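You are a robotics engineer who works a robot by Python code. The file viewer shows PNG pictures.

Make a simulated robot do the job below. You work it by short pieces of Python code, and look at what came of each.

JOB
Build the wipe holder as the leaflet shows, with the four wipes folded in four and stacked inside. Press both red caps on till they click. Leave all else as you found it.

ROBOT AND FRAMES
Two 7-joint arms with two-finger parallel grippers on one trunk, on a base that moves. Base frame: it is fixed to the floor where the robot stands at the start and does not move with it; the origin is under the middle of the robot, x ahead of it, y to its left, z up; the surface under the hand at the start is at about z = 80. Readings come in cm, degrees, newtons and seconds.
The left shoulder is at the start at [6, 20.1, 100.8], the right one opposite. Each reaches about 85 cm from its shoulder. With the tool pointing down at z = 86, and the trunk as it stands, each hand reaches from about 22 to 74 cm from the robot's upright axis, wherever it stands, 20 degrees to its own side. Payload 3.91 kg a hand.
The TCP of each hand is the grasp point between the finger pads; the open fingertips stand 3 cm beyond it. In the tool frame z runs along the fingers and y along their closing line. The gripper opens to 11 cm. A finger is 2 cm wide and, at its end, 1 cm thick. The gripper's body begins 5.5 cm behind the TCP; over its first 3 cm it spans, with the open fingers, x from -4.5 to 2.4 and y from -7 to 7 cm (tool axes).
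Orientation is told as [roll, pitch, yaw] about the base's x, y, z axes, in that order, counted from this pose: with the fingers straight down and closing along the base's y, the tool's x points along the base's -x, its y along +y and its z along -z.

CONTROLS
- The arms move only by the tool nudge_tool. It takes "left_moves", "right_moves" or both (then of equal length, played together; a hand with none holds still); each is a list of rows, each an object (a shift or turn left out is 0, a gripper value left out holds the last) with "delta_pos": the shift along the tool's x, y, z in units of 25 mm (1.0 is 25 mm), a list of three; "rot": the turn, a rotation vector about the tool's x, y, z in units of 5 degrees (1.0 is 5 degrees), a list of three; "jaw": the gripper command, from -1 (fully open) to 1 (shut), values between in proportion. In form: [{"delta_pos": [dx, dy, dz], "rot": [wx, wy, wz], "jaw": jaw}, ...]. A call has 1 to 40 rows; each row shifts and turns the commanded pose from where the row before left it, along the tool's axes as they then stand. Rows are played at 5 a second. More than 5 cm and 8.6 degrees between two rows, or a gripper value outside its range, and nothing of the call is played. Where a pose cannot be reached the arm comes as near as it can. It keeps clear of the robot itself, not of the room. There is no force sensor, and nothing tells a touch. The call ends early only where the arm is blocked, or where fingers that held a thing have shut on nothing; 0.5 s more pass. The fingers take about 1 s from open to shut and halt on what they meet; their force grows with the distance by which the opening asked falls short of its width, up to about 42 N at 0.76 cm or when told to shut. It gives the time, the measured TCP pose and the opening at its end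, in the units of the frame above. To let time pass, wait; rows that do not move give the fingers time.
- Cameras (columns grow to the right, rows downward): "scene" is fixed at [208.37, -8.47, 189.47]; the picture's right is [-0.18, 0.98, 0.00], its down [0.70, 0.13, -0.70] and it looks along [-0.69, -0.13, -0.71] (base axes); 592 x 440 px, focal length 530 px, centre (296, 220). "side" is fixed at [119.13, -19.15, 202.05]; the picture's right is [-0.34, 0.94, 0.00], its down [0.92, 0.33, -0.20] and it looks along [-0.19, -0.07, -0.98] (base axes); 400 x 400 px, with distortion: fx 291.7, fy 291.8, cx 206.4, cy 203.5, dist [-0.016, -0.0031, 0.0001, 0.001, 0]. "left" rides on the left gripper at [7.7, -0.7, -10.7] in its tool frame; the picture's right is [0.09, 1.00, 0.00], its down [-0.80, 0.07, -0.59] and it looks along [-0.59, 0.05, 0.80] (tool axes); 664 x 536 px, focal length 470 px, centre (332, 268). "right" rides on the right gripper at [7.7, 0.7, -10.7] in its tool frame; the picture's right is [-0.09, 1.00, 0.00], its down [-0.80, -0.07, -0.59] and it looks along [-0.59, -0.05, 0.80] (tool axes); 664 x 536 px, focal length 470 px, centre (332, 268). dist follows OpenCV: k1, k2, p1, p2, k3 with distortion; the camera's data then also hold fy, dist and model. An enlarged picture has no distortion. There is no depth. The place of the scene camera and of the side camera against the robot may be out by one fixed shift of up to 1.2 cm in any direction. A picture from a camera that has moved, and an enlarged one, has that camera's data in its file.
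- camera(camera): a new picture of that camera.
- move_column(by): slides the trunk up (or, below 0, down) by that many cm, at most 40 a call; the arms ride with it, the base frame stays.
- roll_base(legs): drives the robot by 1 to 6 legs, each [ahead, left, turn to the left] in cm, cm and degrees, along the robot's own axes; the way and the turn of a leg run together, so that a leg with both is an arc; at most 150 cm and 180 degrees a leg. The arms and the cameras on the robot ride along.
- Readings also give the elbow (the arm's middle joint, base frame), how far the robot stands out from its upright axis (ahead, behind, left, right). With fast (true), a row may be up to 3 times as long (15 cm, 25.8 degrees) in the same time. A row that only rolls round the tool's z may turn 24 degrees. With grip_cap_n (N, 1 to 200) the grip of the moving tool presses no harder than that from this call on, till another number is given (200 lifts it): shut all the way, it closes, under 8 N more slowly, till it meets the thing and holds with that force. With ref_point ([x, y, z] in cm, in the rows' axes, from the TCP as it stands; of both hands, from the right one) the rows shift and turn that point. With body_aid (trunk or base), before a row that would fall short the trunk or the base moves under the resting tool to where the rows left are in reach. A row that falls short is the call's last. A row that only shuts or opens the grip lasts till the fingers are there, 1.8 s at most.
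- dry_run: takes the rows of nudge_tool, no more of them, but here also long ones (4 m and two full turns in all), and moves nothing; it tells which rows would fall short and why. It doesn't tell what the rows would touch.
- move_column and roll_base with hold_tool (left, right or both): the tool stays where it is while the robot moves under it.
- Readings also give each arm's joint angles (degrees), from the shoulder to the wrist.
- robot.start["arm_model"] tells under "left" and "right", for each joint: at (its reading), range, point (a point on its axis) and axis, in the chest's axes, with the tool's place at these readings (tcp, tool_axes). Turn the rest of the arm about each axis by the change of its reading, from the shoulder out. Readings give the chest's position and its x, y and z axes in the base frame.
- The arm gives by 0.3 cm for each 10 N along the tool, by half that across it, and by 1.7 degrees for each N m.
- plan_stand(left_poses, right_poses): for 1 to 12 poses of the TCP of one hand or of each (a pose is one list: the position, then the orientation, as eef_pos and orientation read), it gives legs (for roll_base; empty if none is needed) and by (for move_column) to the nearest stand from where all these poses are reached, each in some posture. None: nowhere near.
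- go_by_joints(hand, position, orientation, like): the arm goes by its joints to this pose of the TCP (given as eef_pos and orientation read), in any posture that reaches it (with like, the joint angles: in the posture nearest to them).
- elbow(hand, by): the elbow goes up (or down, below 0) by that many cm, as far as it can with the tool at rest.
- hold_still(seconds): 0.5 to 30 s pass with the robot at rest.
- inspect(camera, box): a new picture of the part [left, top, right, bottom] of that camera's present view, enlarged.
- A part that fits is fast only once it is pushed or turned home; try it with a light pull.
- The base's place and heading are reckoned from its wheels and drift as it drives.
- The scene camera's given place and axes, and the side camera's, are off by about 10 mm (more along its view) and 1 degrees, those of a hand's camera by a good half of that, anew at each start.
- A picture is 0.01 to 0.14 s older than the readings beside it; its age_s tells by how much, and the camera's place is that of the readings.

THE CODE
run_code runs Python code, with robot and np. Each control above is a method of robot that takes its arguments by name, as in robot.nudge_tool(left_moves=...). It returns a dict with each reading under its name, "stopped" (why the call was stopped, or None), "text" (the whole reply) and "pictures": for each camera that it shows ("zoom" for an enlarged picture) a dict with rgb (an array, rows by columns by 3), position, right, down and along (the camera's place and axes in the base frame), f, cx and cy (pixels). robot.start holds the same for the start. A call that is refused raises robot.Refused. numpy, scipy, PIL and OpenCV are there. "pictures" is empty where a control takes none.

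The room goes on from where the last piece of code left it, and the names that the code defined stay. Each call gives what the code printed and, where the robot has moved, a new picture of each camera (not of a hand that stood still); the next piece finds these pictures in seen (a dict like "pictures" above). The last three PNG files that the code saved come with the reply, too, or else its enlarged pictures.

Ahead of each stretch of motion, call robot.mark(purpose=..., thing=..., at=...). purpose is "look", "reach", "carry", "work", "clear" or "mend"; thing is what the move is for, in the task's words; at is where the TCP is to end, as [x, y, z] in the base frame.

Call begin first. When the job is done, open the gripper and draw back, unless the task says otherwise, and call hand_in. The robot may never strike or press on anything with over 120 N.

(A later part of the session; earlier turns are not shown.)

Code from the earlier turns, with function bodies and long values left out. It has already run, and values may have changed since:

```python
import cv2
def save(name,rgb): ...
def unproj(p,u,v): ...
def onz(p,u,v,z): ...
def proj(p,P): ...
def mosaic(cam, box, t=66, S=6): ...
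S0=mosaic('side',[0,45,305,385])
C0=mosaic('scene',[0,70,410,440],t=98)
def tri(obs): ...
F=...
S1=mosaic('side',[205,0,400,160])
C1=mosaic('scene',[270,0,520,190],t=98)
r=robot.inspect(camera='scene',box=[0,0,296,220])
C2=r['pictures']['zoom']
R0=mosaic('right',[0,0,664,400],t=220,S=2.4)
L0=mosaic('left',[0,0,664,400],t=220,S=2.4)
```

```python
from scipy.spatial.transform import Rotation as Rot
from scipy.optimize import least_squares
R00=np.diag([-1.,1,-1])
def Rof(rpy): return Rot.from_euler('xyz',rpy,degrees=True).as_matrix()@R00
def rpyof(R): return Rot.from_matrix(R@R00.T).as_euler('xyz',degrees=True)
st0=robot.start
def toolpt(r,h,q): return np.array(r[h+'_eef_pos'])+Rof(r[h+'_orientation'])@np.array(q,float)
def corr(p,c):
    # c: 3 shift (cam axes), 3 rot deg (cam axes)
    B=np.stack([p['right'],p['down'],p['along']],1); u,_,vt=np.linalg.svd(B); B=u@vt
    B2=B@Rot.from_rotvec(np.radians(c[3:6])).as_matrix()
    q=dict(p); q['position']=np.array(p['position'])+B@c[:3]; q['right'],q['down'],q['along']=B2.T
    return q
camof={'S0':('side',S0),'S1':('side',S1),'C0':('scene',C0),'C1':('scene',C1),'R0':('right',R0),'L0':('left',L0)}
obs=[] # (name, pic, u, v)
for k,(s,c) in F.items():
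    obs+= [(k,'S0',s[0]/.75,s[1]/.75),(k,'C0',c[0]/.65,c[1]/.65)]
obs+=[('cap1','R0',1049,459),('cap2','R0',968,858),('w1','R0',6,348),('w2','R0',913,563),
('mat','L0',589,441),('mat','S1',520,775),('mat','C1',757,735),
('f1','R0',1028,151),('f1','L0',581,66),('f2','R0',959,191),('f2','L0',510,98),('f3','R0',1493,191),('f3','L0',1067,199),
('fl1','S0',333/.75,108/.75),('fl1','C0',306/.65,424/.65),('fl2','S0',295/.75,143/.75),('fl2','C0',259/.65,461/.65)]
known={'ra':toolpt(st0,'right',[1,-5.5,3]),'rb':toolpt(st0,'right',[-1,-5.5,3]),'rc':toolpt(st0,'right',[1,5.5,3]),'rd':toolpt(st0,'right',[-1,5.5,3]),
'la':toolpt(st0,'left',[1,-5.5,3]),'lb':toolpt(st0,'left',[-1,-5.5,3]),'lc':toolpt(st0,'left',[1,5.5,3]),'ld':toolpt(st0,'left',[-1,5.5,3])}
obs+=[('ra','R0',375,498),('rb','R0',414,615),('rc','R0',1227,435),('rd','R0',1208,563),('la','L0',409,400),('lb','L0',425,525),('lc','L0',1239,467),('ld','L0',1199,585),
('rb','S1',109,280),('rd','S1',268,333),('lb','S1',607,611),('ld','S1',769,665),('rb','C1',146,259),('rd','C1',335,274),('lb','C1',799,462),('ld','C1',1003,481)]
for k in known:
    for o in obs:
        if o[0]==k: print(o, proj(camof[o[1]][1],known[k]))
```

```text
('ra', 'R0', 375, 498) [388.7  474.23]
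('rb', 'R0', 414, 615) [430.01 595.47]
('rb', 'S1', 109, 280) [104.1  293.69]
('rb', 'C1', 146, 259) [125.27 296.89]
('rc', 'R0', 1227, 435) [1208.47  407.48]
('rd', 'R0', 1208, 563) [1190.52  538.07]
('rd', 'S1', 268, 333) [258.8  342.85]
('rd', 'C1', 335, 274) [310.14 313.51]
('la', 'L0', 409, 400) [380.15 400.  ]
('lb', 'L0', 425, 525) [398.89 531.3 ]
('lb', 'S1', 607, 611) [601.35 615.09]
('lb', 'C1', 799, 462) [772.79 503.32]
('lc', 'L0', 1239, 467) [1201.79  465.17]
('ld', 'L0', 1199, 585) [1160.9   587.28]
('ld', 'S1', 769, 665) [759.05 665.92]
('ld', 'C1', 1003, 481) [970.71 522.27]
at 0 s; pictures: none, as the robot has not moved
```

```python
cams=['side','scene','right','left']
names=sorted({o[0] for o in obs if o[0] not in known})
X0={n:tri([(camof[o[1]][1],o[2],o[3]) for o in obs if o[0]==n])[0] for n in names}
flat=['w1','w2','w3','w4','b1','b2','b3','b4','mat']
def res(x,ret=False):
    cc={c:x[6*i:6*i+6] for i,c in enumerate(cams)}
    zt,hw,tz,zl=x[24:28]
    P={n:x[28+3*i:31+3*i] for i,n in enumerate(names)}
    for h,k in (('right','r'),('left','l')):
        for s,(a,b) in zip('abcd',[(1,-1),(-1,-1),(1,1),(-1,1)]): P[k+s]=toolpt(st0,h,[a*hw,b*5.5,tz])
    pc={k:corr(p,cc[c]) for k,(c,p) in camof.items()}
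    r=[]
    for n,k,u,v in obs: r+=list((proj(pc[k],P[n])-[u,v])/(2.5 if n[0]!='f' else 5))
    for c in cams:
        s=(1.0,0.8) if c in('side','scene') else (0.4,0.45)
        r+=list(cc[c][:3]/s[0])+list(cc[c][3:]/s[1])
    r+=[(P[n][2]-zt+(0.1 if n=='mat' else 0))/0.05 for n in flat]+[(P[n][2]-zl)/0.05 for n in ['h1','h2','h3','h4']]
    r+=[P[n][2]/0.3 for n in ['f1','f2','f3']]+[(hw-0.95)/0.1,(tz-3)/0.1,(P['pin1'][2]-P['pin2'][2])/0.05]
    if ret: return cc,P,pc,x[24:28]
    return np.array(r)
x0=np.concatenate([np.zeros(24),[82,1,3,84]]+[X0[n] for n in names])
sol=least_squares(res,x0)
cc,P,pc,ex=res(sol.x,True)
print(sol.cost,ex); print(cc)
for n in names: print(n,P[n])
r=res(sol.x)
for i,o in enumerate(obs):
    if np.abs(r[2*i:2*i+2]).max()>1.3: print(o,r[2*i:2*i+2])
```

```text
14.979517822503137 [80.01  0.94  2.93 82.05]
{'side': array([-0.31, -0.61,  0.88, -0.36,  0.21, -0.34]), 'scene': array([-0.35,  1.04,  0.85, -0.23, -0.35,  0.17]), 'right': array([-0.01, -0.38,  0.55, -0.13,  0.04, -0.42]), 'left': array([-0.26,  0.13,  0.16,  0.33, -0.6 , -0.18])}
b1 [ 71.34 -71.16  80.01]
b2 [ 81.13 -44.72  80.02]
b3 [107.52 -54.12  80.02]
b4 [ 97.86 -80.56  80.02]
cap1 [ 44.45 -29.8   81.84]
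cap2 [ 61.58 -32.11  81.69]
e1 [140.14 -68.07  80.28]
e2 [160.19 -80.32  80.38]
f1 [ 55.85 -16.8   -0.  ]
f2 [ 58.91 -23.15  -0.01]
f3 [63.19 27.38 -0.01]
fl1 [  16.69 -165.89   -0.64]
fl2 [  25.12 -168.65   -0.44]
g1 [109.26 -74.57  80.17]
g2 [125.4  -69.27  80.34]
h1 [ 67.65 -34.72  82.05]
h2 [ 75.75 -14.92  82.05]
h3 [ 95.54 -23.16  82.05]
h4 [ 87.39 -42.94  82.05]
lf [127.72 -40.85 106.56]
lf2 [167.68 -53.79 106.79]
mat [51.15 -3.38 79.93]
pin1 [ 97.67 -44.17  89.61]
pin2 [124.6  -30.81  89.6 ]
st1 [129.12 -36.88  80.53]
st2 [169.08 -49.78  80.53]
t3 [50.75 -7.77 87.58]
tab_nl [50.29 -1.68 79.63]
tab_nr [ 30.81 -59.54  79.58]
w1 [ 39.17 -60.31  80.  ]
w2 [ 48.95 -33.8   80.01]
w3 [ 75.31 -43.07  80.02]
w4 [ 65.67 -69.57  80.01]
y1 [ 47.01 -19.14  87.43]
('mat', 'S1', 520, 775) [-0.41  1.62]
at 0 s; pictures: none, as the robot has not moved
```

```python
TH=np.radians(-18.6); TO=np.array([30.81,-59.54,0])
TR=Rot.from_euler('z',TH).as_matrix()
def t2b(q): return np.asarray(q,float)@TR.T+TO
def b2t(q): return (np.asarray(q,float)-TO)@TR
def tocamT(p):  # fixed camera into table frame
    q=dict(p); q['position']=b2t(p['position'])
    for k in('right','down','along'): q[k]=np.array(p[k])@TR
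    return q
def ortho(p,box,z=80,s=10,grid=5,lab=True):
    us=np.arange(box[0],box[2],1/s); vs=np.arange(box[3],box[1],-1/s)
    U,V=np.meshgrid(us,vs); Q=np.stack([U,V,np.full_like(U,z)],-1)
    uv=proj(p,Q).astype(np.float32)
    im=cv2.remap(p['rgb'],uv[...,0],uv[...,1],cv2.INTER_CUBIC)
    if grid:
        ov=im.copy()
        for u in np.arange(np.ceil(box[0]/grid)*grid,box[2],grid):
            x=int(round((u-box[0])*s)); cv2.line(ov,(x,0),(x,im.shape[0]),(255,0,0),1)
        for v in np.arange(np.ceil(box[1]/grid)*grid,box[3],grid):
            y=int(round((box[3]-v)*s)); cv2.line(ov,(0,y),(im.shape[1],y),(255,0,0),1)
        im=cv2.addWeighted(im,0.75,ov,0.25,0)
        for u in np.arange(np.ceil(box[0]/grid)*grid,box[2],grid):
            x=int(round((u-box[0])*s)); cv2.putText(im,'%g'%u,(x+2,12),0,0.4,(255,60,0),1)
        for v in np.arange(np.ceil(box[1]/grid)*grid,box[3],grid):
            y=int(round((box[3]-v)*s)); cv2.putText(im,'%g'%v,(1,y-2),0,0.4,(255,60,0),1)
    return im
S0T=tocamT(pc['S0']); C0T=tocamT(pc['C0']); S1T=tocamT(pc['S1']); C1T=tocamT(pc['C1'])
save('a.png',ortho(S0T,[-8,-8,145,70],s=11))
for n in names: print(n,b2t(P[n]))
sc=tocamT(corr(robot.start['pictures']['scene'],cc['scene'])); sd=tocamT(corr(robot.start['pictures']['side'],cc['side']))
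save('b.png',ortho(sc,[-220,-180,200,150],z=0,s=3,grid=20))
print('robot',b2t([0,0,0]))
for nm,s,c in [('chestR',(416,312),(493,428)),('chestL',(985,485),(1186,490)),('432',(588,387),(716,433))]:
    print(nm,tri([(pc['S1'],*s),(pc['C1'],*c)]))
print(sc['position'],sd['position'])
```

```text
b1 [42.12  1.92 80.01]
b2 [42.96 30.09 80.02]
b3 [70.97 29.6  80.02]
b4 [70.25  1.46 80.02]
cap1 [ 3.44 32.54 81.84]
cap2 [20.41 35.81 81.69]
e1 [106.34  26.79  80.28]
e2 [129.25  21.57  80.38]
f1 [10.09 48.49 -0.  ]
f2 [15.03 43.46 -0.01]
f3 [ 2.97 92.71 -0.01]
fl1 [  20.54 -105.3    -0.64]
fl2 [  29.41 -105.23   -0.44]
g1 [79.15 10.77 80.17]
g2 [92.75 20.95 80.34]
h1 [27.   35.27 82.05]
h2 [28.36 56.62 82.05]
h3 [49.74 55.13 82.05]
h4 [48.33 33.77 82.05]
lf [ 85.89  48.62 106.56]
lf2 [127.89  49.11 106.79]
mat [ 1.36 59.71 79.93]
pin1 [58.47 35.9  89.61]
pin2 [79.73 57.15 89.6 ]
st1 [85.95 52.84 80.53]
st2 [127.94  53.35  80.53]
t3 [ 2.38 55.43 87.58]
tab_nl [ 0.01 61.06 79.63]
tab_nr [ 0.    0.   79.58]
w1 [ 8.17  1.94 80.  ]
w2 [ 8.98 30.18 80.01]
w3 [36.92 29.8  80.02]
w4 [36.24  1.61 80.01]
y1 [ 2.47 43.46 87.43]
robot [-48.19  46.6    0.  ]
chestR (array([ 13.07, -22.76,  76.29]), np.float64(0.10729223512146065))
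chestL (array([12.39, 23.82, 76.24]), np.float64(0.7594981016747729))
432 (array([17.97, -7.96, 80.17]), np.float64(0.0027142318035712812))
[152.29 104.8  188.13] [ 70.42  65.73 201.31]
at 0 s; pictures: a.png, b.png
```

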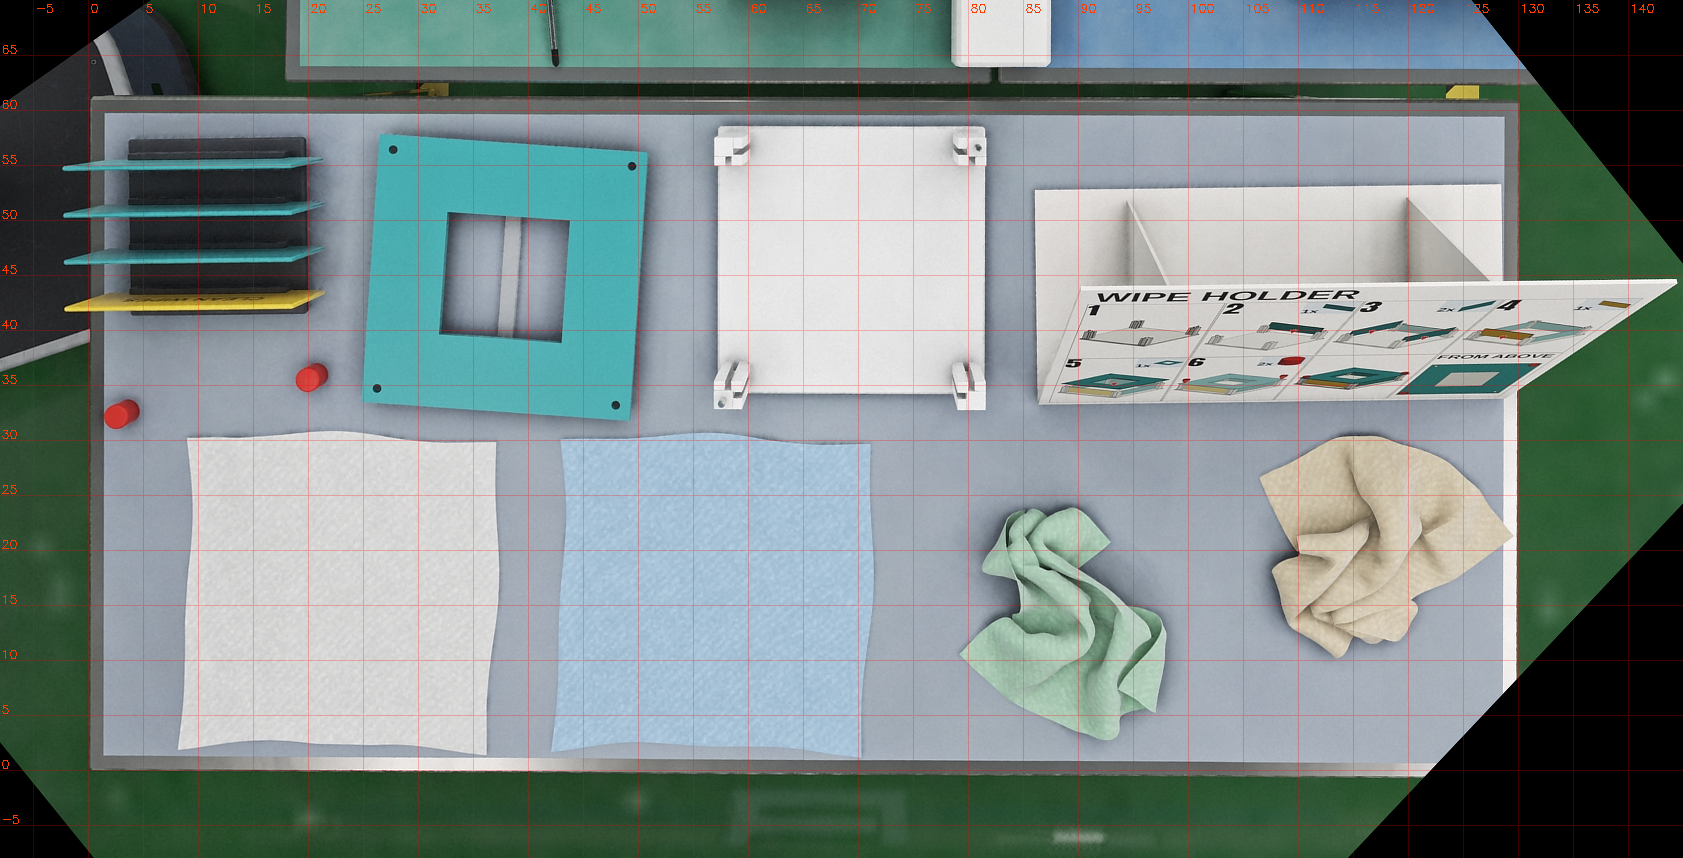

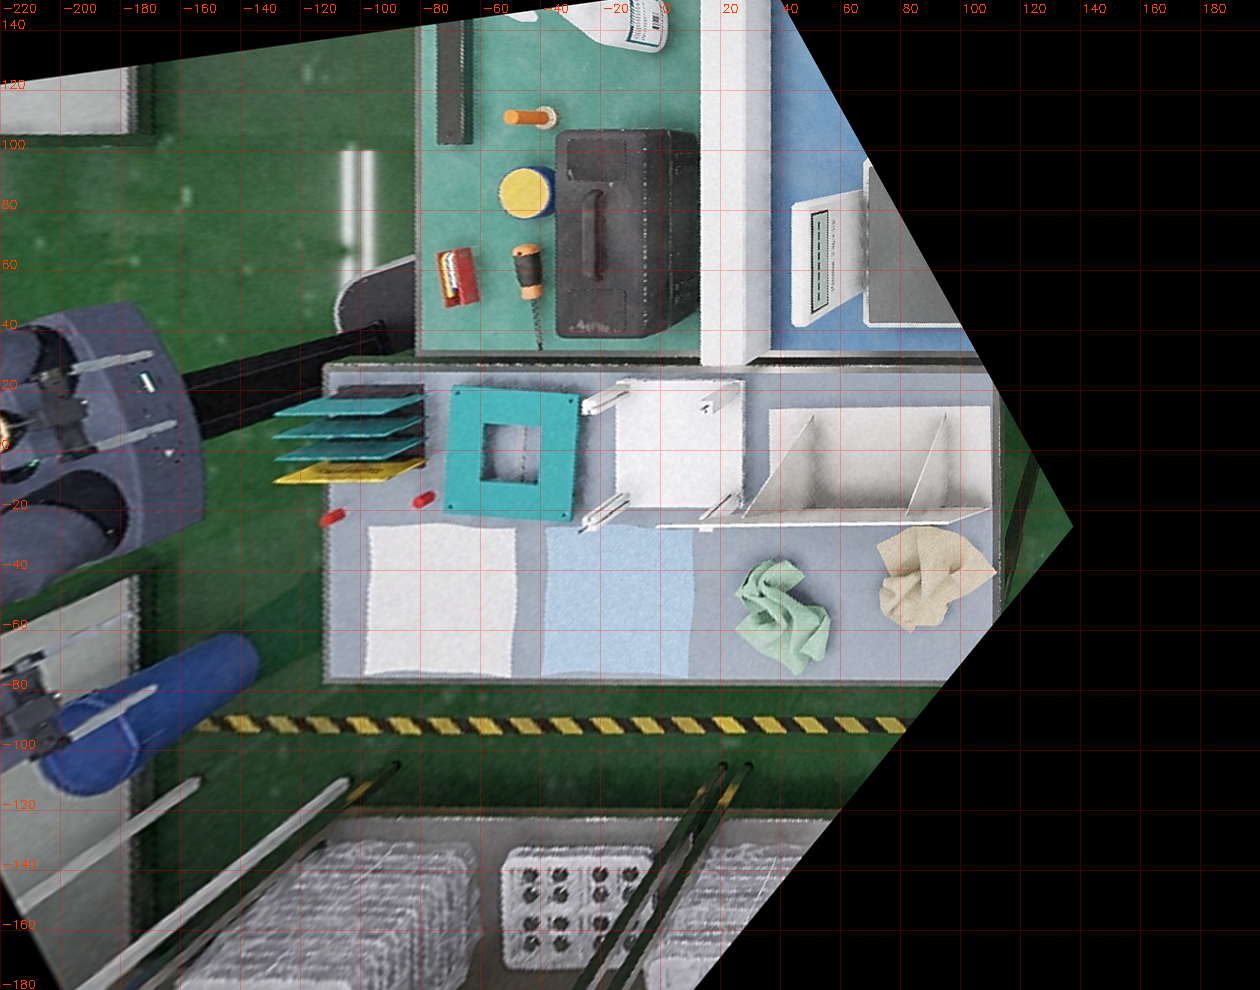

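```python
save('a.png',ortho(sd,[-130,-130,150,110],z=0,s=4,grid=20))
a=ortho(S0T,[75,0,132,33],z=81,s=26,grid=0)
save('b.png',a)
def crop(p,Pw,h=60,k=4):
    u,v=proj(p,Pw); u=int(round(u)); v=int(round(v))
    im=cv2.copyMakeBorder(p['rgb'],h,h,h,h,cv2.BORDER_CONSTANT)
    return cv2.resize(im[v:v+2*h,u:u+2*h],None,fx=k,fy=k,interpolation=cv2.INTER_CUBIC)
posts=[(58.5,36),(80,36),(58.5,57),(80,57)]
save('c.png',np.vstack([np.hstack([crop(S0T,[a,b,86],50,4) for a,b in posts]),np.hstack([crop(C0T,[a,b,85],100,2) for a,b in posts])]))
```

```text
at 0 s; pictures: a.png, b.png, c.png
```

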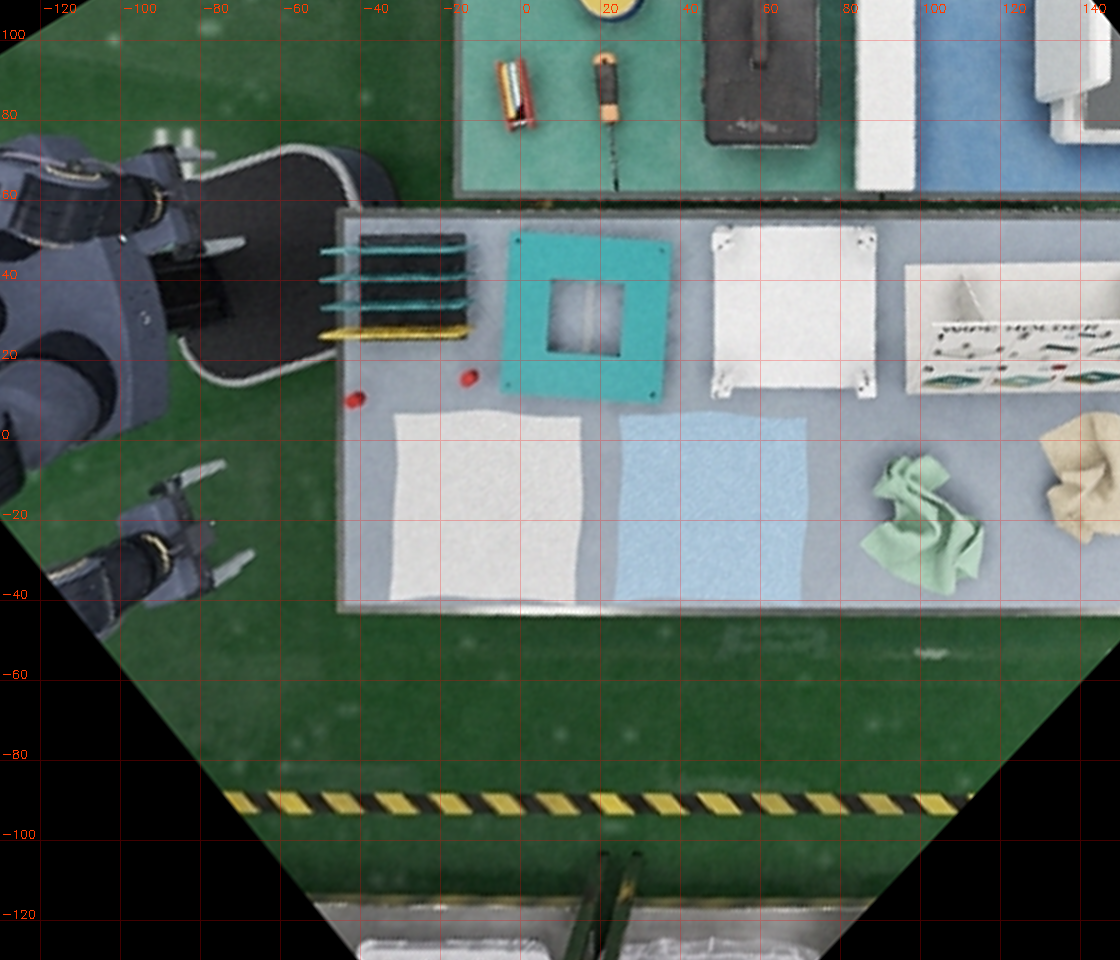

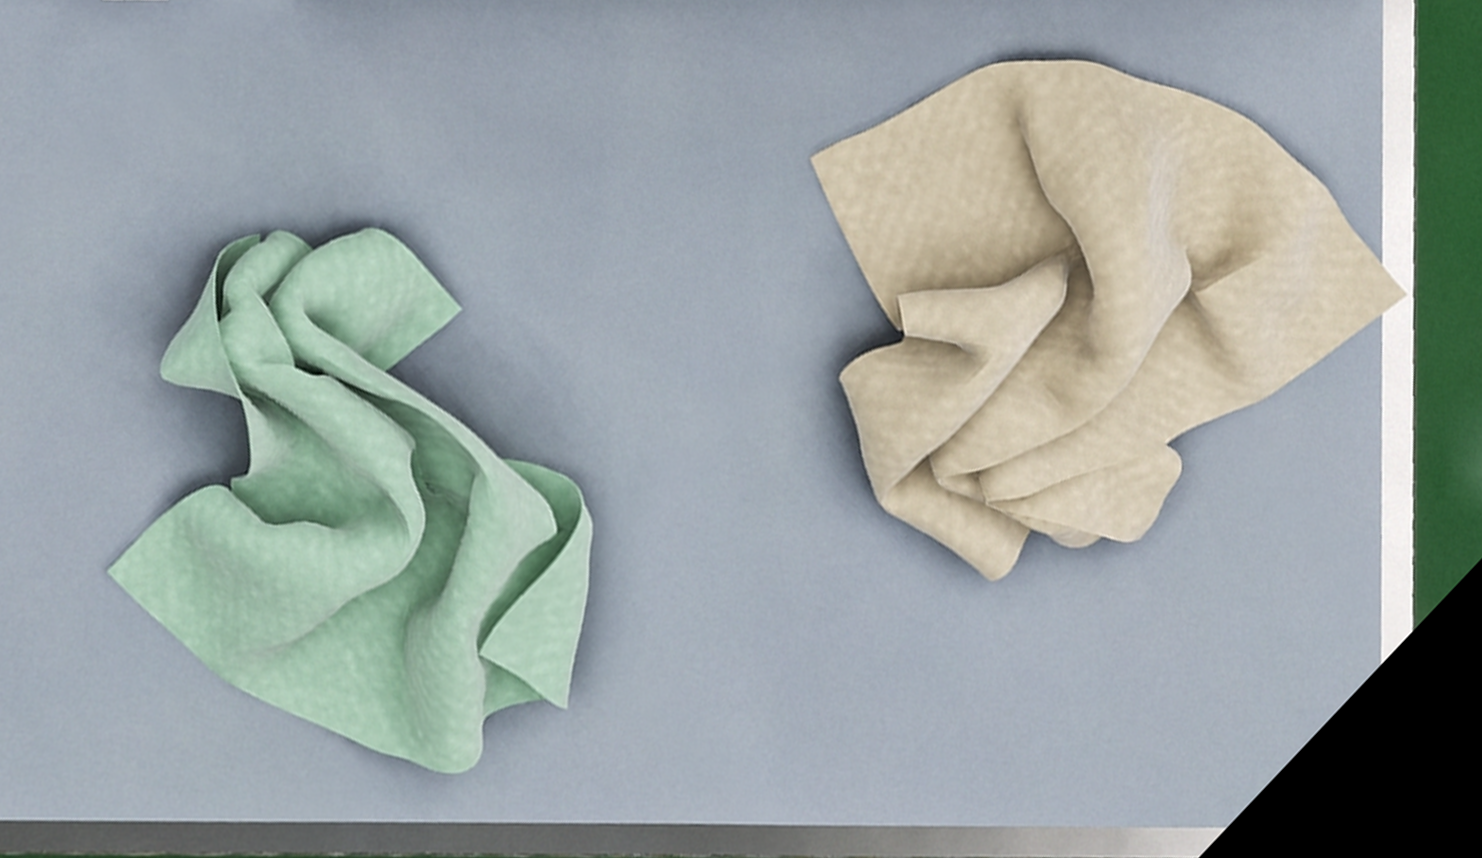

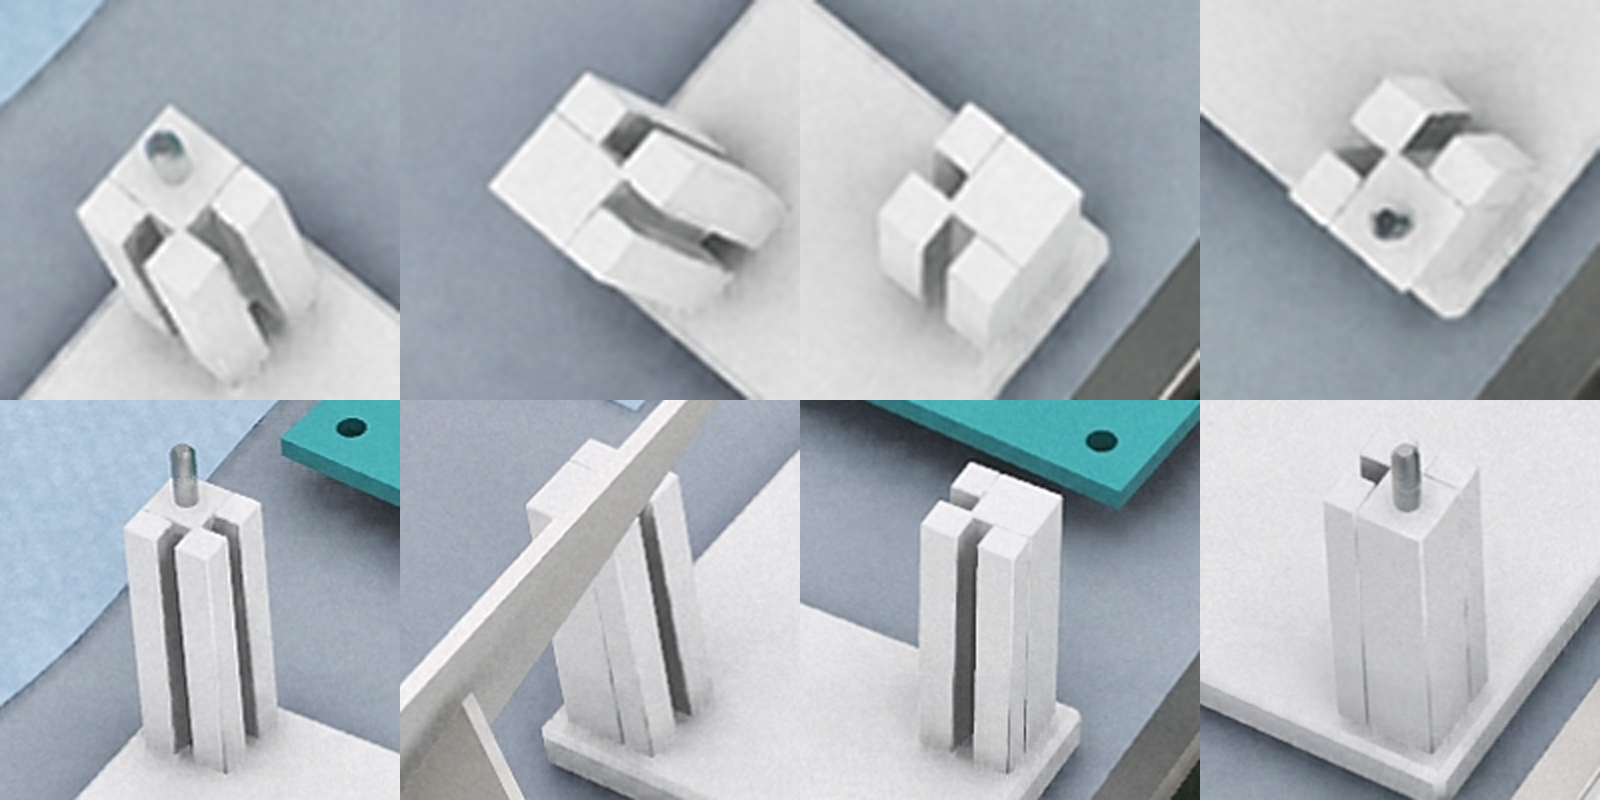

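```python
import time, json
last=robot.start
REG=dict(th=TH,o=TO.copy())   # table frame -> reckoned base frame
def RT(): return Rot.from_euler('z',REG['th']).as_matrix()
def t2b(q): return np.asarray(q,float)@RT().T+REG['o']
def b2t(q): return (np.asarray(q,float)-REG['o'])@RT()
def baseT(r=None):
    x,y,h=(r or last)['robot x, y, heading']; q=b2t([x,y,0]); return np.array([q[0],q[1],h-np.degrees(REG['th'])])
def leg(a,b):
    th=np.radians(b[2]-a[2]); c,s=np.cos(np.radians(a[2])),np.sin(np.radians(a[2]))
    d=np.array([[c,s],[-s,c]])@(np.array(b[:2])-np.array(a[:2]))
    V=np.eye(2) if abs(th)<1e-6 else np.array([[np.sin(th),-(1-np.cos(th))],[1-np.cos(th),np.sin(th)]])/th
    w=np.linalg.solve(V,d); return [float(w[0]),float(w[1]),float(b[2]-a[2])]
def arc(a,l,n=30):
    out=[];p=np.array(a,float)
    for i in range(n):
        h=np.radians(p[2]+l[2]/n/2); p=p+np.array([np.cos(h)*l[0]-np.sin(h)*l[1],np.sin(h)*l[0]+np.cos(h)*l[1],l[2]])/n; out.append(p)
    return np.array(out)
def clear(p):
    h=np.radians(p[2]); Rm=np.array([[np.cos(h),-np.sin(h)],[np.sin(h),np.cos(h)]])
    def rr(q): 
        l=np.abs((np.array(q)-p[:2])@Rm)-[21,17]; return np.linalg.norm(np.maximum(l,0))-11
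    ch=np.array([[13,24],[17,12],[19,0],[17,-12],[13,-24],[-15,-24],[-15,24]])@Rm.T+p[:2]
    dch=min(np.hypot(max(0-c[0],0,c[0]-130),max(0-c[1],0,c[1]-61)) for c in ch)
    return min(rr(q) for q in [(0,0),(7,0),(0,7),(7,7),(0,61),(0,54),(123,0),(130,0)]),dch,p[1]-37+103
a=baseT(); print(a)
for mid in [(-36,-32,55),(-32,-34,60),(-30,-32,55)]:
    l1=leg(a,mid); l2=leg(mid,(40,-30,90)); pts=np.vstack([arc(a,l1),arc(mid,l2)])
    print(mid,np.round(l1,1),np.round(l2,1),np.min([clear(p) for p in pts],0))
print(pts[::4])
```

```text
[-48.01  46.6   18.6 ]
(-36, -32, 55) [-38.1 -71.3  36.4] [ 25.2 -73.   35. ] [ 0.57 11.   29.11]
(-32, -34, 60) [-39.5 -74.1  41.4] [ 22.8 -69.3  30. ] [ 0.6  11.   29.05]
(-30, -32, 55) [-33.2 -75.   36.4] [ 23.3 -67.2  35. ] [ 0.33 11.   29.57]
[[-48.23  43.88  19.81]
 [-48.55  32.95  24.67]
 [-47.94  22.03  29.52]
 [-46.41  11.21  34.37]
 [-43.97   0.56  39.23]
 [-40.63  -9.86  44.08]
 [-36.43 -19.95  48.93]
 [-31.39 -29.65  53.79]
 [-23.1  -33.73  58.5 ]
 [-13.77 -35.39  63.17]
 [ -4.33 -36.27  67.83]
 [  5.15 -36.39  72.5 ]
 [ 14.61 -35.73  77.17]
 [ 23.99 -34.31  81.83]
 [ 33.21 -32.13  86.5 ]]
at 0 s; pictures: none, as the robot has not moved
```

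```python
for mid in [(-32,-36,45),(-28,-42,45),(-25,-44,50),(-20,-46,50),(-25,-46,45),(-15,-50,60)]:
    l1=leg(a,mid); l2=leg(mid,(42,-31,90)); pts=np.vstack([arc(a,l1),arc(mid,l2)])
    print(mid,np.round(l1,1),np.round(l2,1),np.min([clear(p) for p in pts],0))
```

```text
(-32, -36, 45) [-30.2 -79.3  26.4] [ 33.8 -68.2  45. ] [ 3.39 12.   24.93]
(-28, -42, 45) [-29.9 -86.6  26.4] [ 37.9 -62.   45. ] [ 5.11 12.   21.42]
(-25, -44, 50) [-32.5 -88.9  31.4] [ 35.9 -59.7  40. ] [ 4.81 12.   20.77]
(-20, -46, 50) [-29.4 -93.4  31.4] [ 36.  -54.2  40. ] [ 3.   12.   19.42]
(-25, -46, 45) [-29.5 -91.6  26.4] [ 40.5 -57.6  45. ] [ 4.69 12.   18.67]
(-15, -50, 60) [-36.4 -97.8  41.4] [ 33.5 -50.7  30. ] [ 3.07 12.   16.  ]
at 0 s; pictures: none, as the robot has not moved
```

```python
def upd(r):
    global last
    last=r
    if r.get('stopped'): print('STOPPED',r['stopped'])
    return r
robot.mark(purpose='reach',thing='white wipe',at=t2b([10,3,106]).round(1).tolist())
upd(robot.move_column(by=12))
l1=leg(baseT(),(-28,-42,45))
r=upd(robot.roll_base(legs=[l1])); print(r['text']); print(baseT())
```

```text
time_s: 6.9
left_eef_pos: [29.25, -68.29, 109.29]
left_orientation: [0.1, 0.1, 25.9]
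left_finger_gap: 11.0
left_joint angles: [-34.8, 34.4, -6.3, 91.1, -15.3, 65.6, 37.0]
left_elbow: [1.2, -62.9, 142.8]
right_eef_pos: [38.64, -106.84, 113.88]
right_orientation: [0.2, 0.2, 25.7]
right_finger_gap: 11.0
right_joint angles: [22.2, 1.5, 7.6, 103.2, -20.6, 71.4, -8.5]
right_elbow: [10.3, -115.7, 144.5]
trunk travel left (down, up): [-57.3, 1.7]
robot x, y, heading: [-9.76, -89.66, 25.7]
stands out: [50.0, 29.0, 30.0, 43.0]
chest position: [-9.61, -89.79, 112.83]
chest axes: [[0.8999, 0.4361, -0.0017], [-0.4361, 0.8999, 0.0004], [0.0017, 0.0004, 1.0]]
[-28.84 -41.49  44.3 ]
at 7 s; pictures: scene, right, left, side
```

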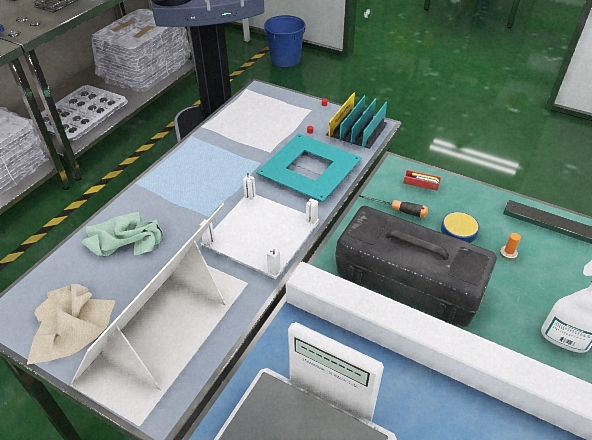

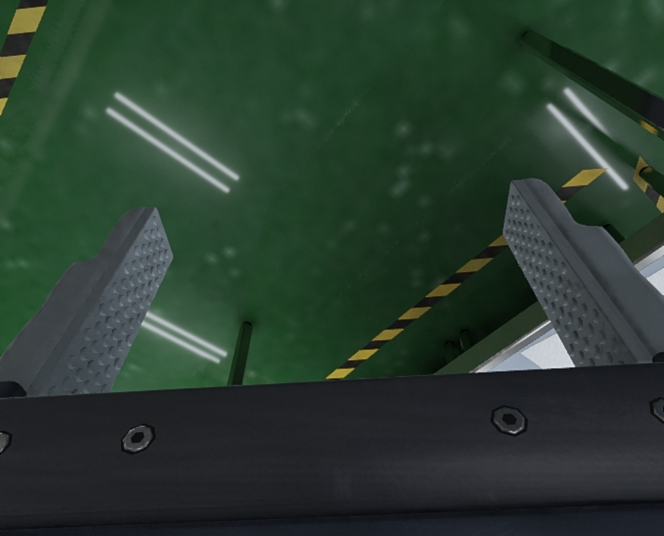

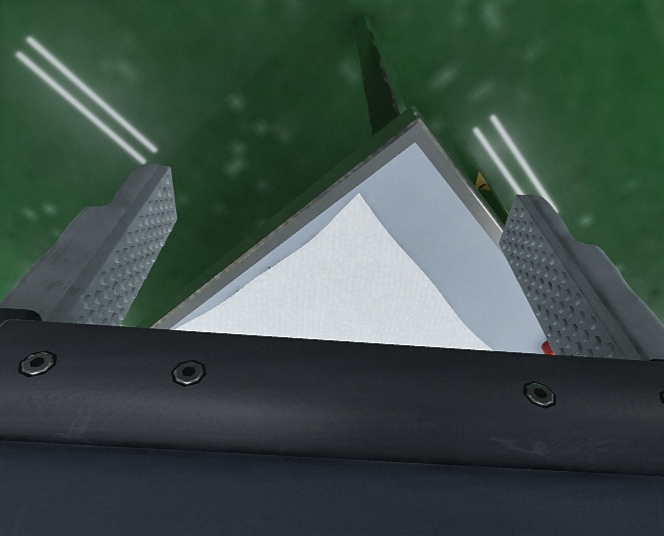

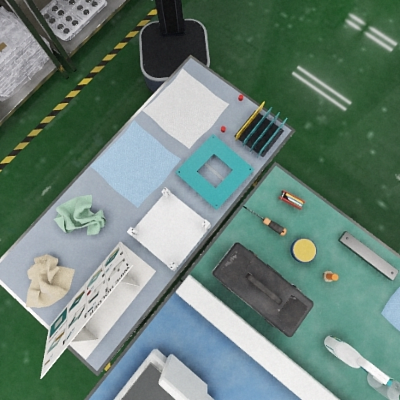

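```python
def handcam(p,h):   # corrected hand camera, in the reckoned base frame
    return corr(p,cc[h])
def camT(p):
    q=dict(p); q['position']=b2t(p['position'])
    for k in('right','down','along'): q[k]=np.array(p[k])@RT()
    return q
pl=camT(handcam(seen['left'],'left')); pr=camT(handcam(seen['right'],'right'))
print('w1',onz(pl,359,193,80),'mat corner',onz(pl,415,142,80),'leg foot',onz(pl,363,14,0), onz(pr,526,34,0),'far leg',onz(pr,247,322,0))
l2=leg(baseT(),(42,-31,90)); pts=arc(baseT(),l2); print(l2,np.min([clear(p) for p in pts],0))
```

```text
w1 [ 8.32  2.19 80.  ] mat corner [ 1.46  1.51 80.  ] leg foot [2.77 1.42 0.  ] [3.9  2.29 0.  ] far leg [125.15   2.71  -0.  ]
[38.17810156442062, -62.865339352456104, 45.7] [ 5.04 12.   21.61]
at 7 s; pictures: none, as the robot has not moved
```

```python
r=upd(robot.roll_base(legs=[l2])); print(r['text']); print(baseT())
```

```text
time_s: 11.0
left_eef_pos: [72.45, -59.32, 109.33]
left_orientation: [0.0, 0.1, 71.9]
left_finger_gap: 11.0
left_joint angles: [-34.8, 34.3, -6.3, 91.2, -15.3, 65.6, 37.0]
left_elbow: [49.1, -75.7, 142.8]
right_eef_pos: [106.71, -79.31, 113.93]
right_orientation: [0.1, 0.2, 71.8]
right_finger_gap: 11.0
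right_joint angles: [22.2, 1.3, 7.6, 103.3, -20.6, 71.4, -8.5]
right_elbow: [93.4, -105.8, 144.5]
trunk travel left (down, up): [-57.3, 1.7]
robot x, y, heading: [60.8, -102.03, 72.2]
stands out: [50.0, 29.0, 30.0, 43.0]
chest position: [60.99, -102.17, 112.84]
chest axes: [[0.3104, 0.9506, -0.0013], [-0.9506, 0.3104, 0.0004], [0.0008, 0.0011, 1.0]]
[ 41.98 -30.71  90.8 ]
at 11 s; pictures: scene, right, left, side
```

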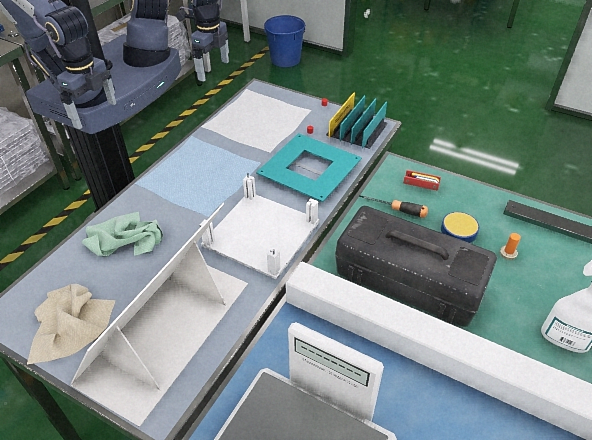

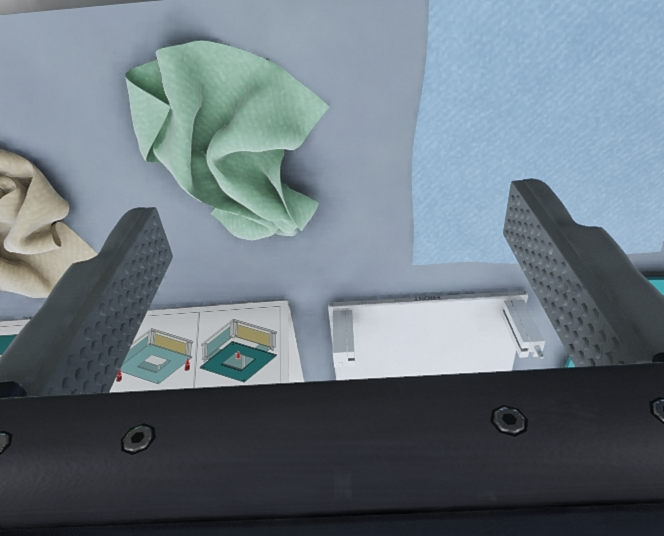

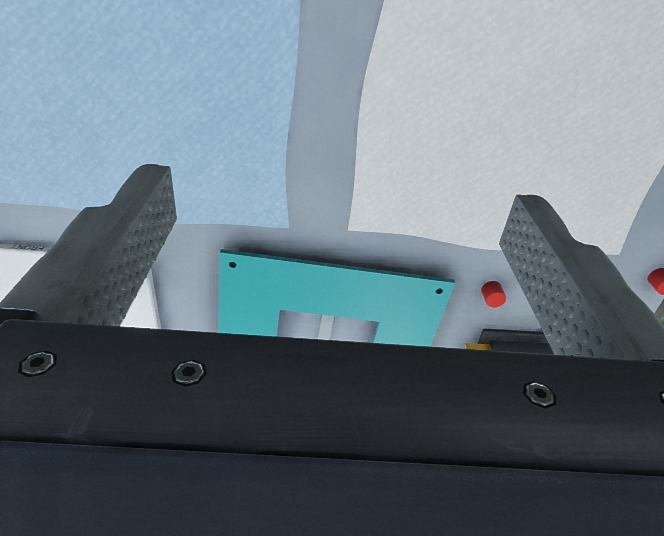

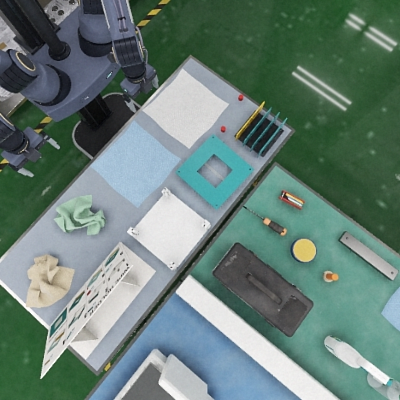

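```python
R1=mosaic('right',[0,0,664,400],t=220,S=2.4)
L1=mosaic('left',[0,0,664,400],t=220,S=2.4)
save('a.png',R1['rgb']); save('b.png',L1['rgb'])
z=robot.inspect(camera='right',box=[110,280,310,400])['pictures']['zoom']['rgb']
z2=robot.inspect(camera='right',box=[375,260,485,349])['pictures']['zoom']['rgb']
print(z.shape,z2.shape)
save('c.png',np.vstack([z[::-1,::-1][:, :660],z2[::-1,::-1][:, :660]]))
st1=last
```

```text
(536, 664, 3) (536, 664, 3)
at 11 s; pictures: a.png, b.png, c.png
```

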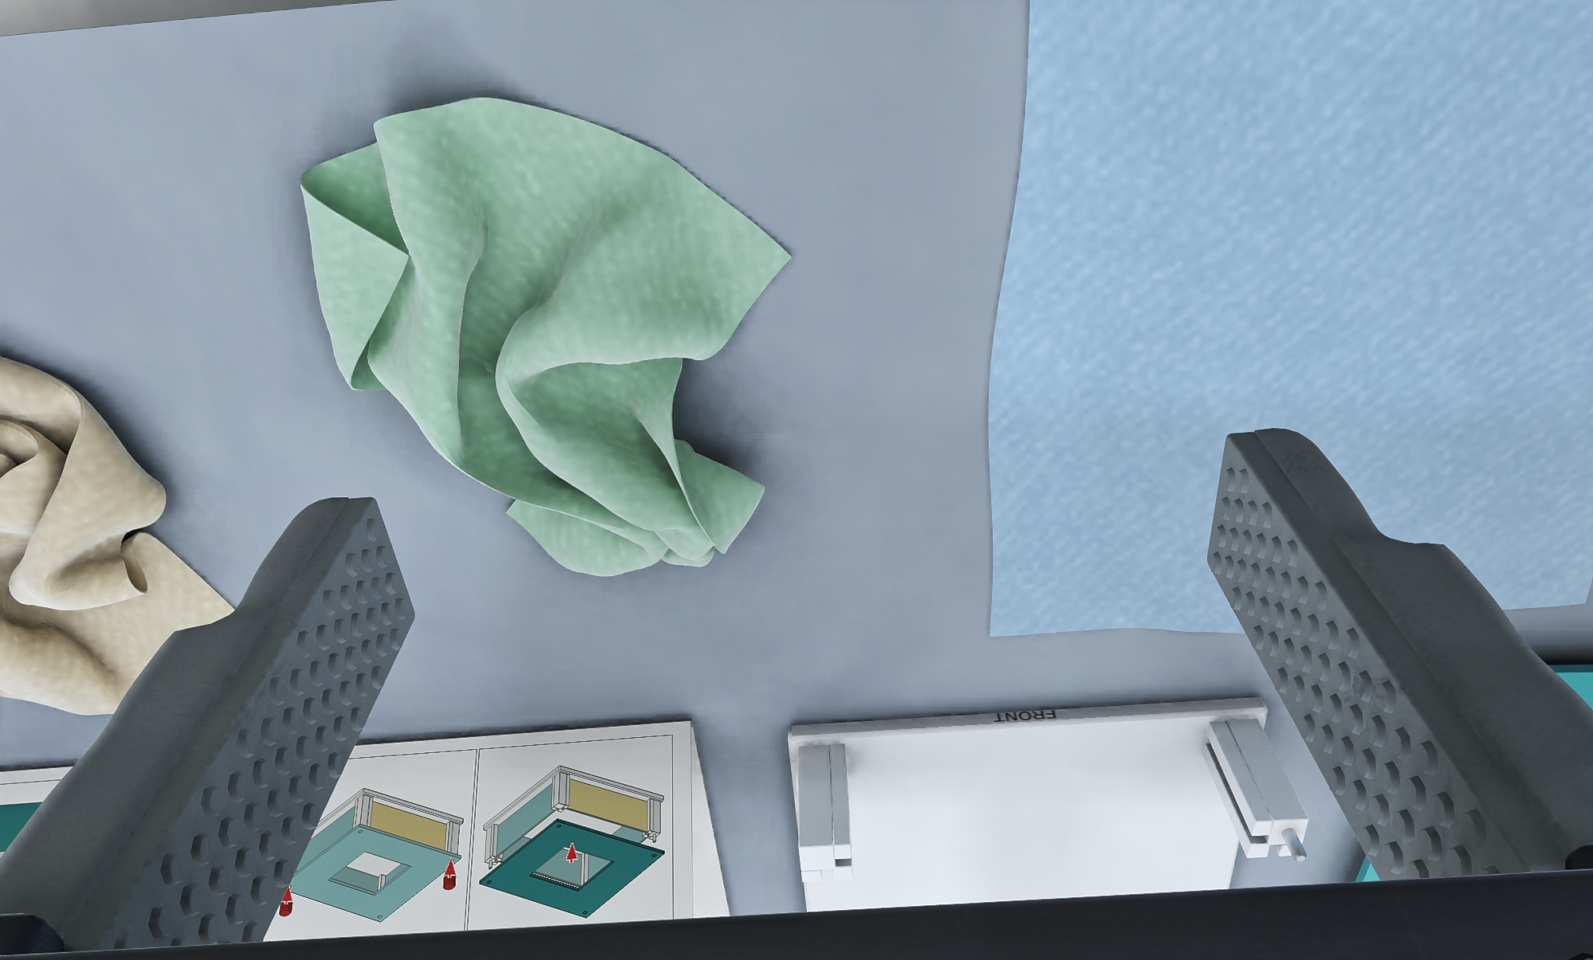

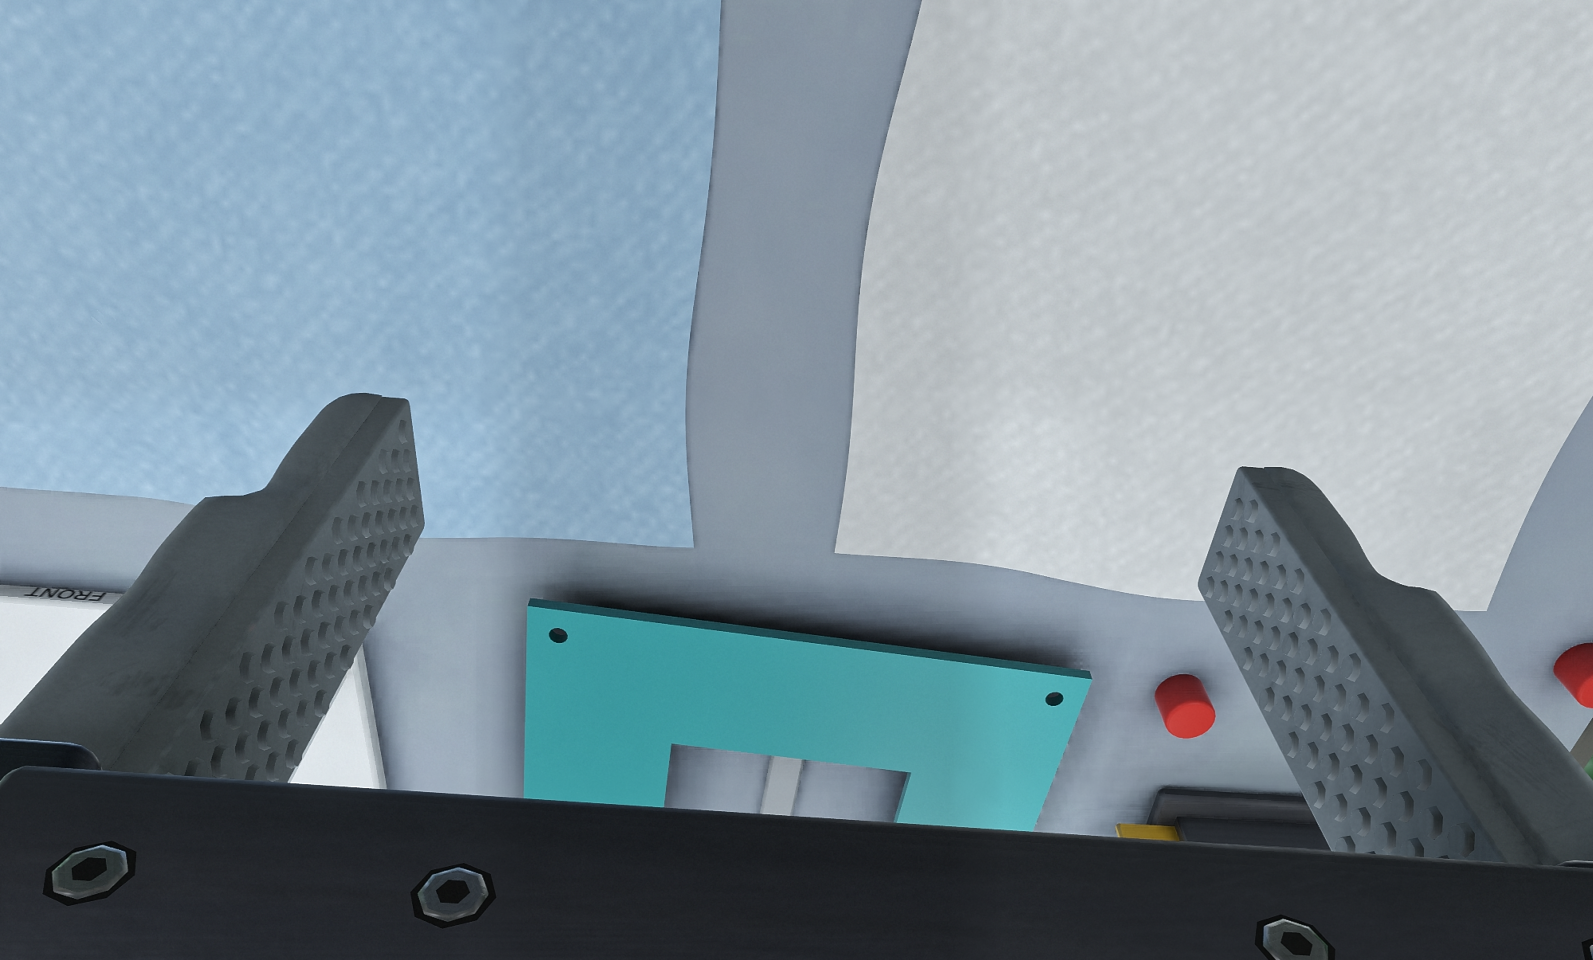

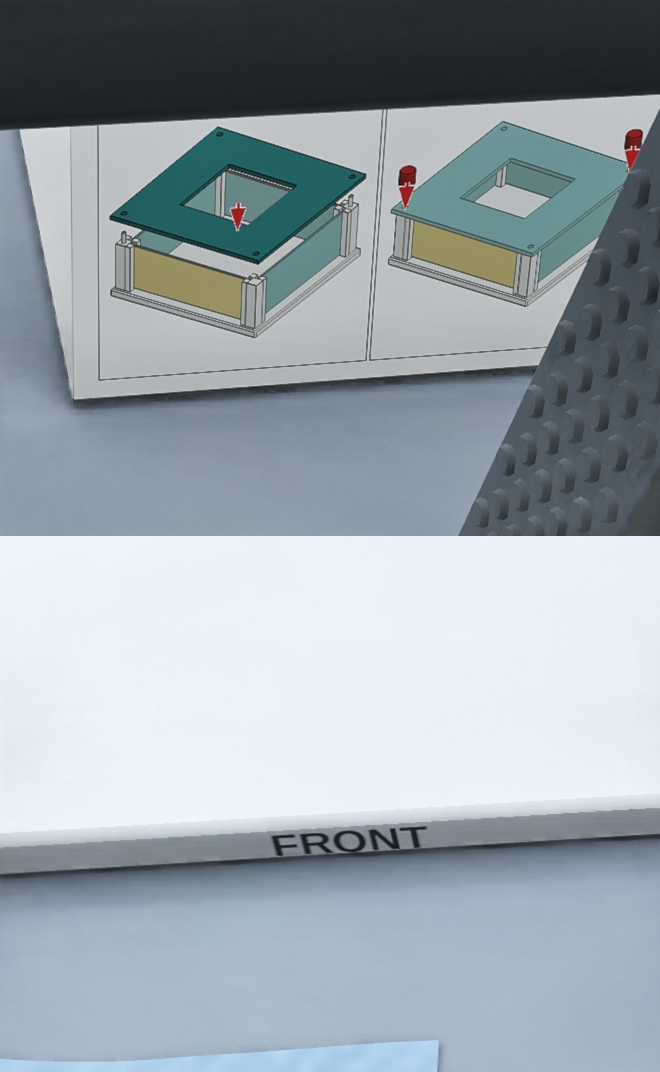

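```python
def zoomat(cam,Pt,size=None):
    base=robot.start['pictures'][cam]; H,W=base['rgb'].shape[:2]
    p=fixT(base,cam) if cam in('side','scene') else camT(handcam(robot.camera(camera=cam)['pictures'][cam],cam))
    u,v=proj(p,Pt); w=size or W/6+1; h=w*H/W
    x=np.clip(u-w/2,0,W-w); y=np.clip(v-h/2,0,H-h)
    return robot.inspect(camera=cam,box=[int(x),int(y),int(x+w),int(y+h)])['pictures']['zoom']
def fixT(p,cam): return tocamT0(corr(p,cc[cam]))
def tocamT0(p):
    q=dict(p); q['position']=(np.array(p['position'])-TO)@TR
    for k in('right','down','along'): q[k]=np.array(p[k])@TR
    return q
Z={}
for h in('left','right'):
    for cam in('side','scene'):
        Z[h,cam]=zoomat(cam,b2t(toolpt(last,h,[0,0,0])))
        print(h,cam,[proj(fixT(Z[h,cam],cam),b2t(toolpt(last,h,[-.94,s*5.5,2.93]))).round() for s in(-1,1)])
big=lambda im,k=2: cv2.resize(im,None,fx=k,fy=k,interpolation=cv2.INTER_CUBIC)
save('a.png',big(np.hstack([Z['left','side']['rgb'],Z['right','side']['rgb']])))
save('b.png',big(np.vstack([Z['left','scene']['rgb'],Z['right','scene']['rgb']]),1.5))
```

```text
left side [array([167., 308.]), array([284., 180.])]
left scene [array([257., 333.]), array([382., 234.])]
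right side [array([183., 307.]), array([322., 160.])]
right scene [array([241., 352.]), array([423., 221.])]
at 11 s; pictures: a.png, b.png
```

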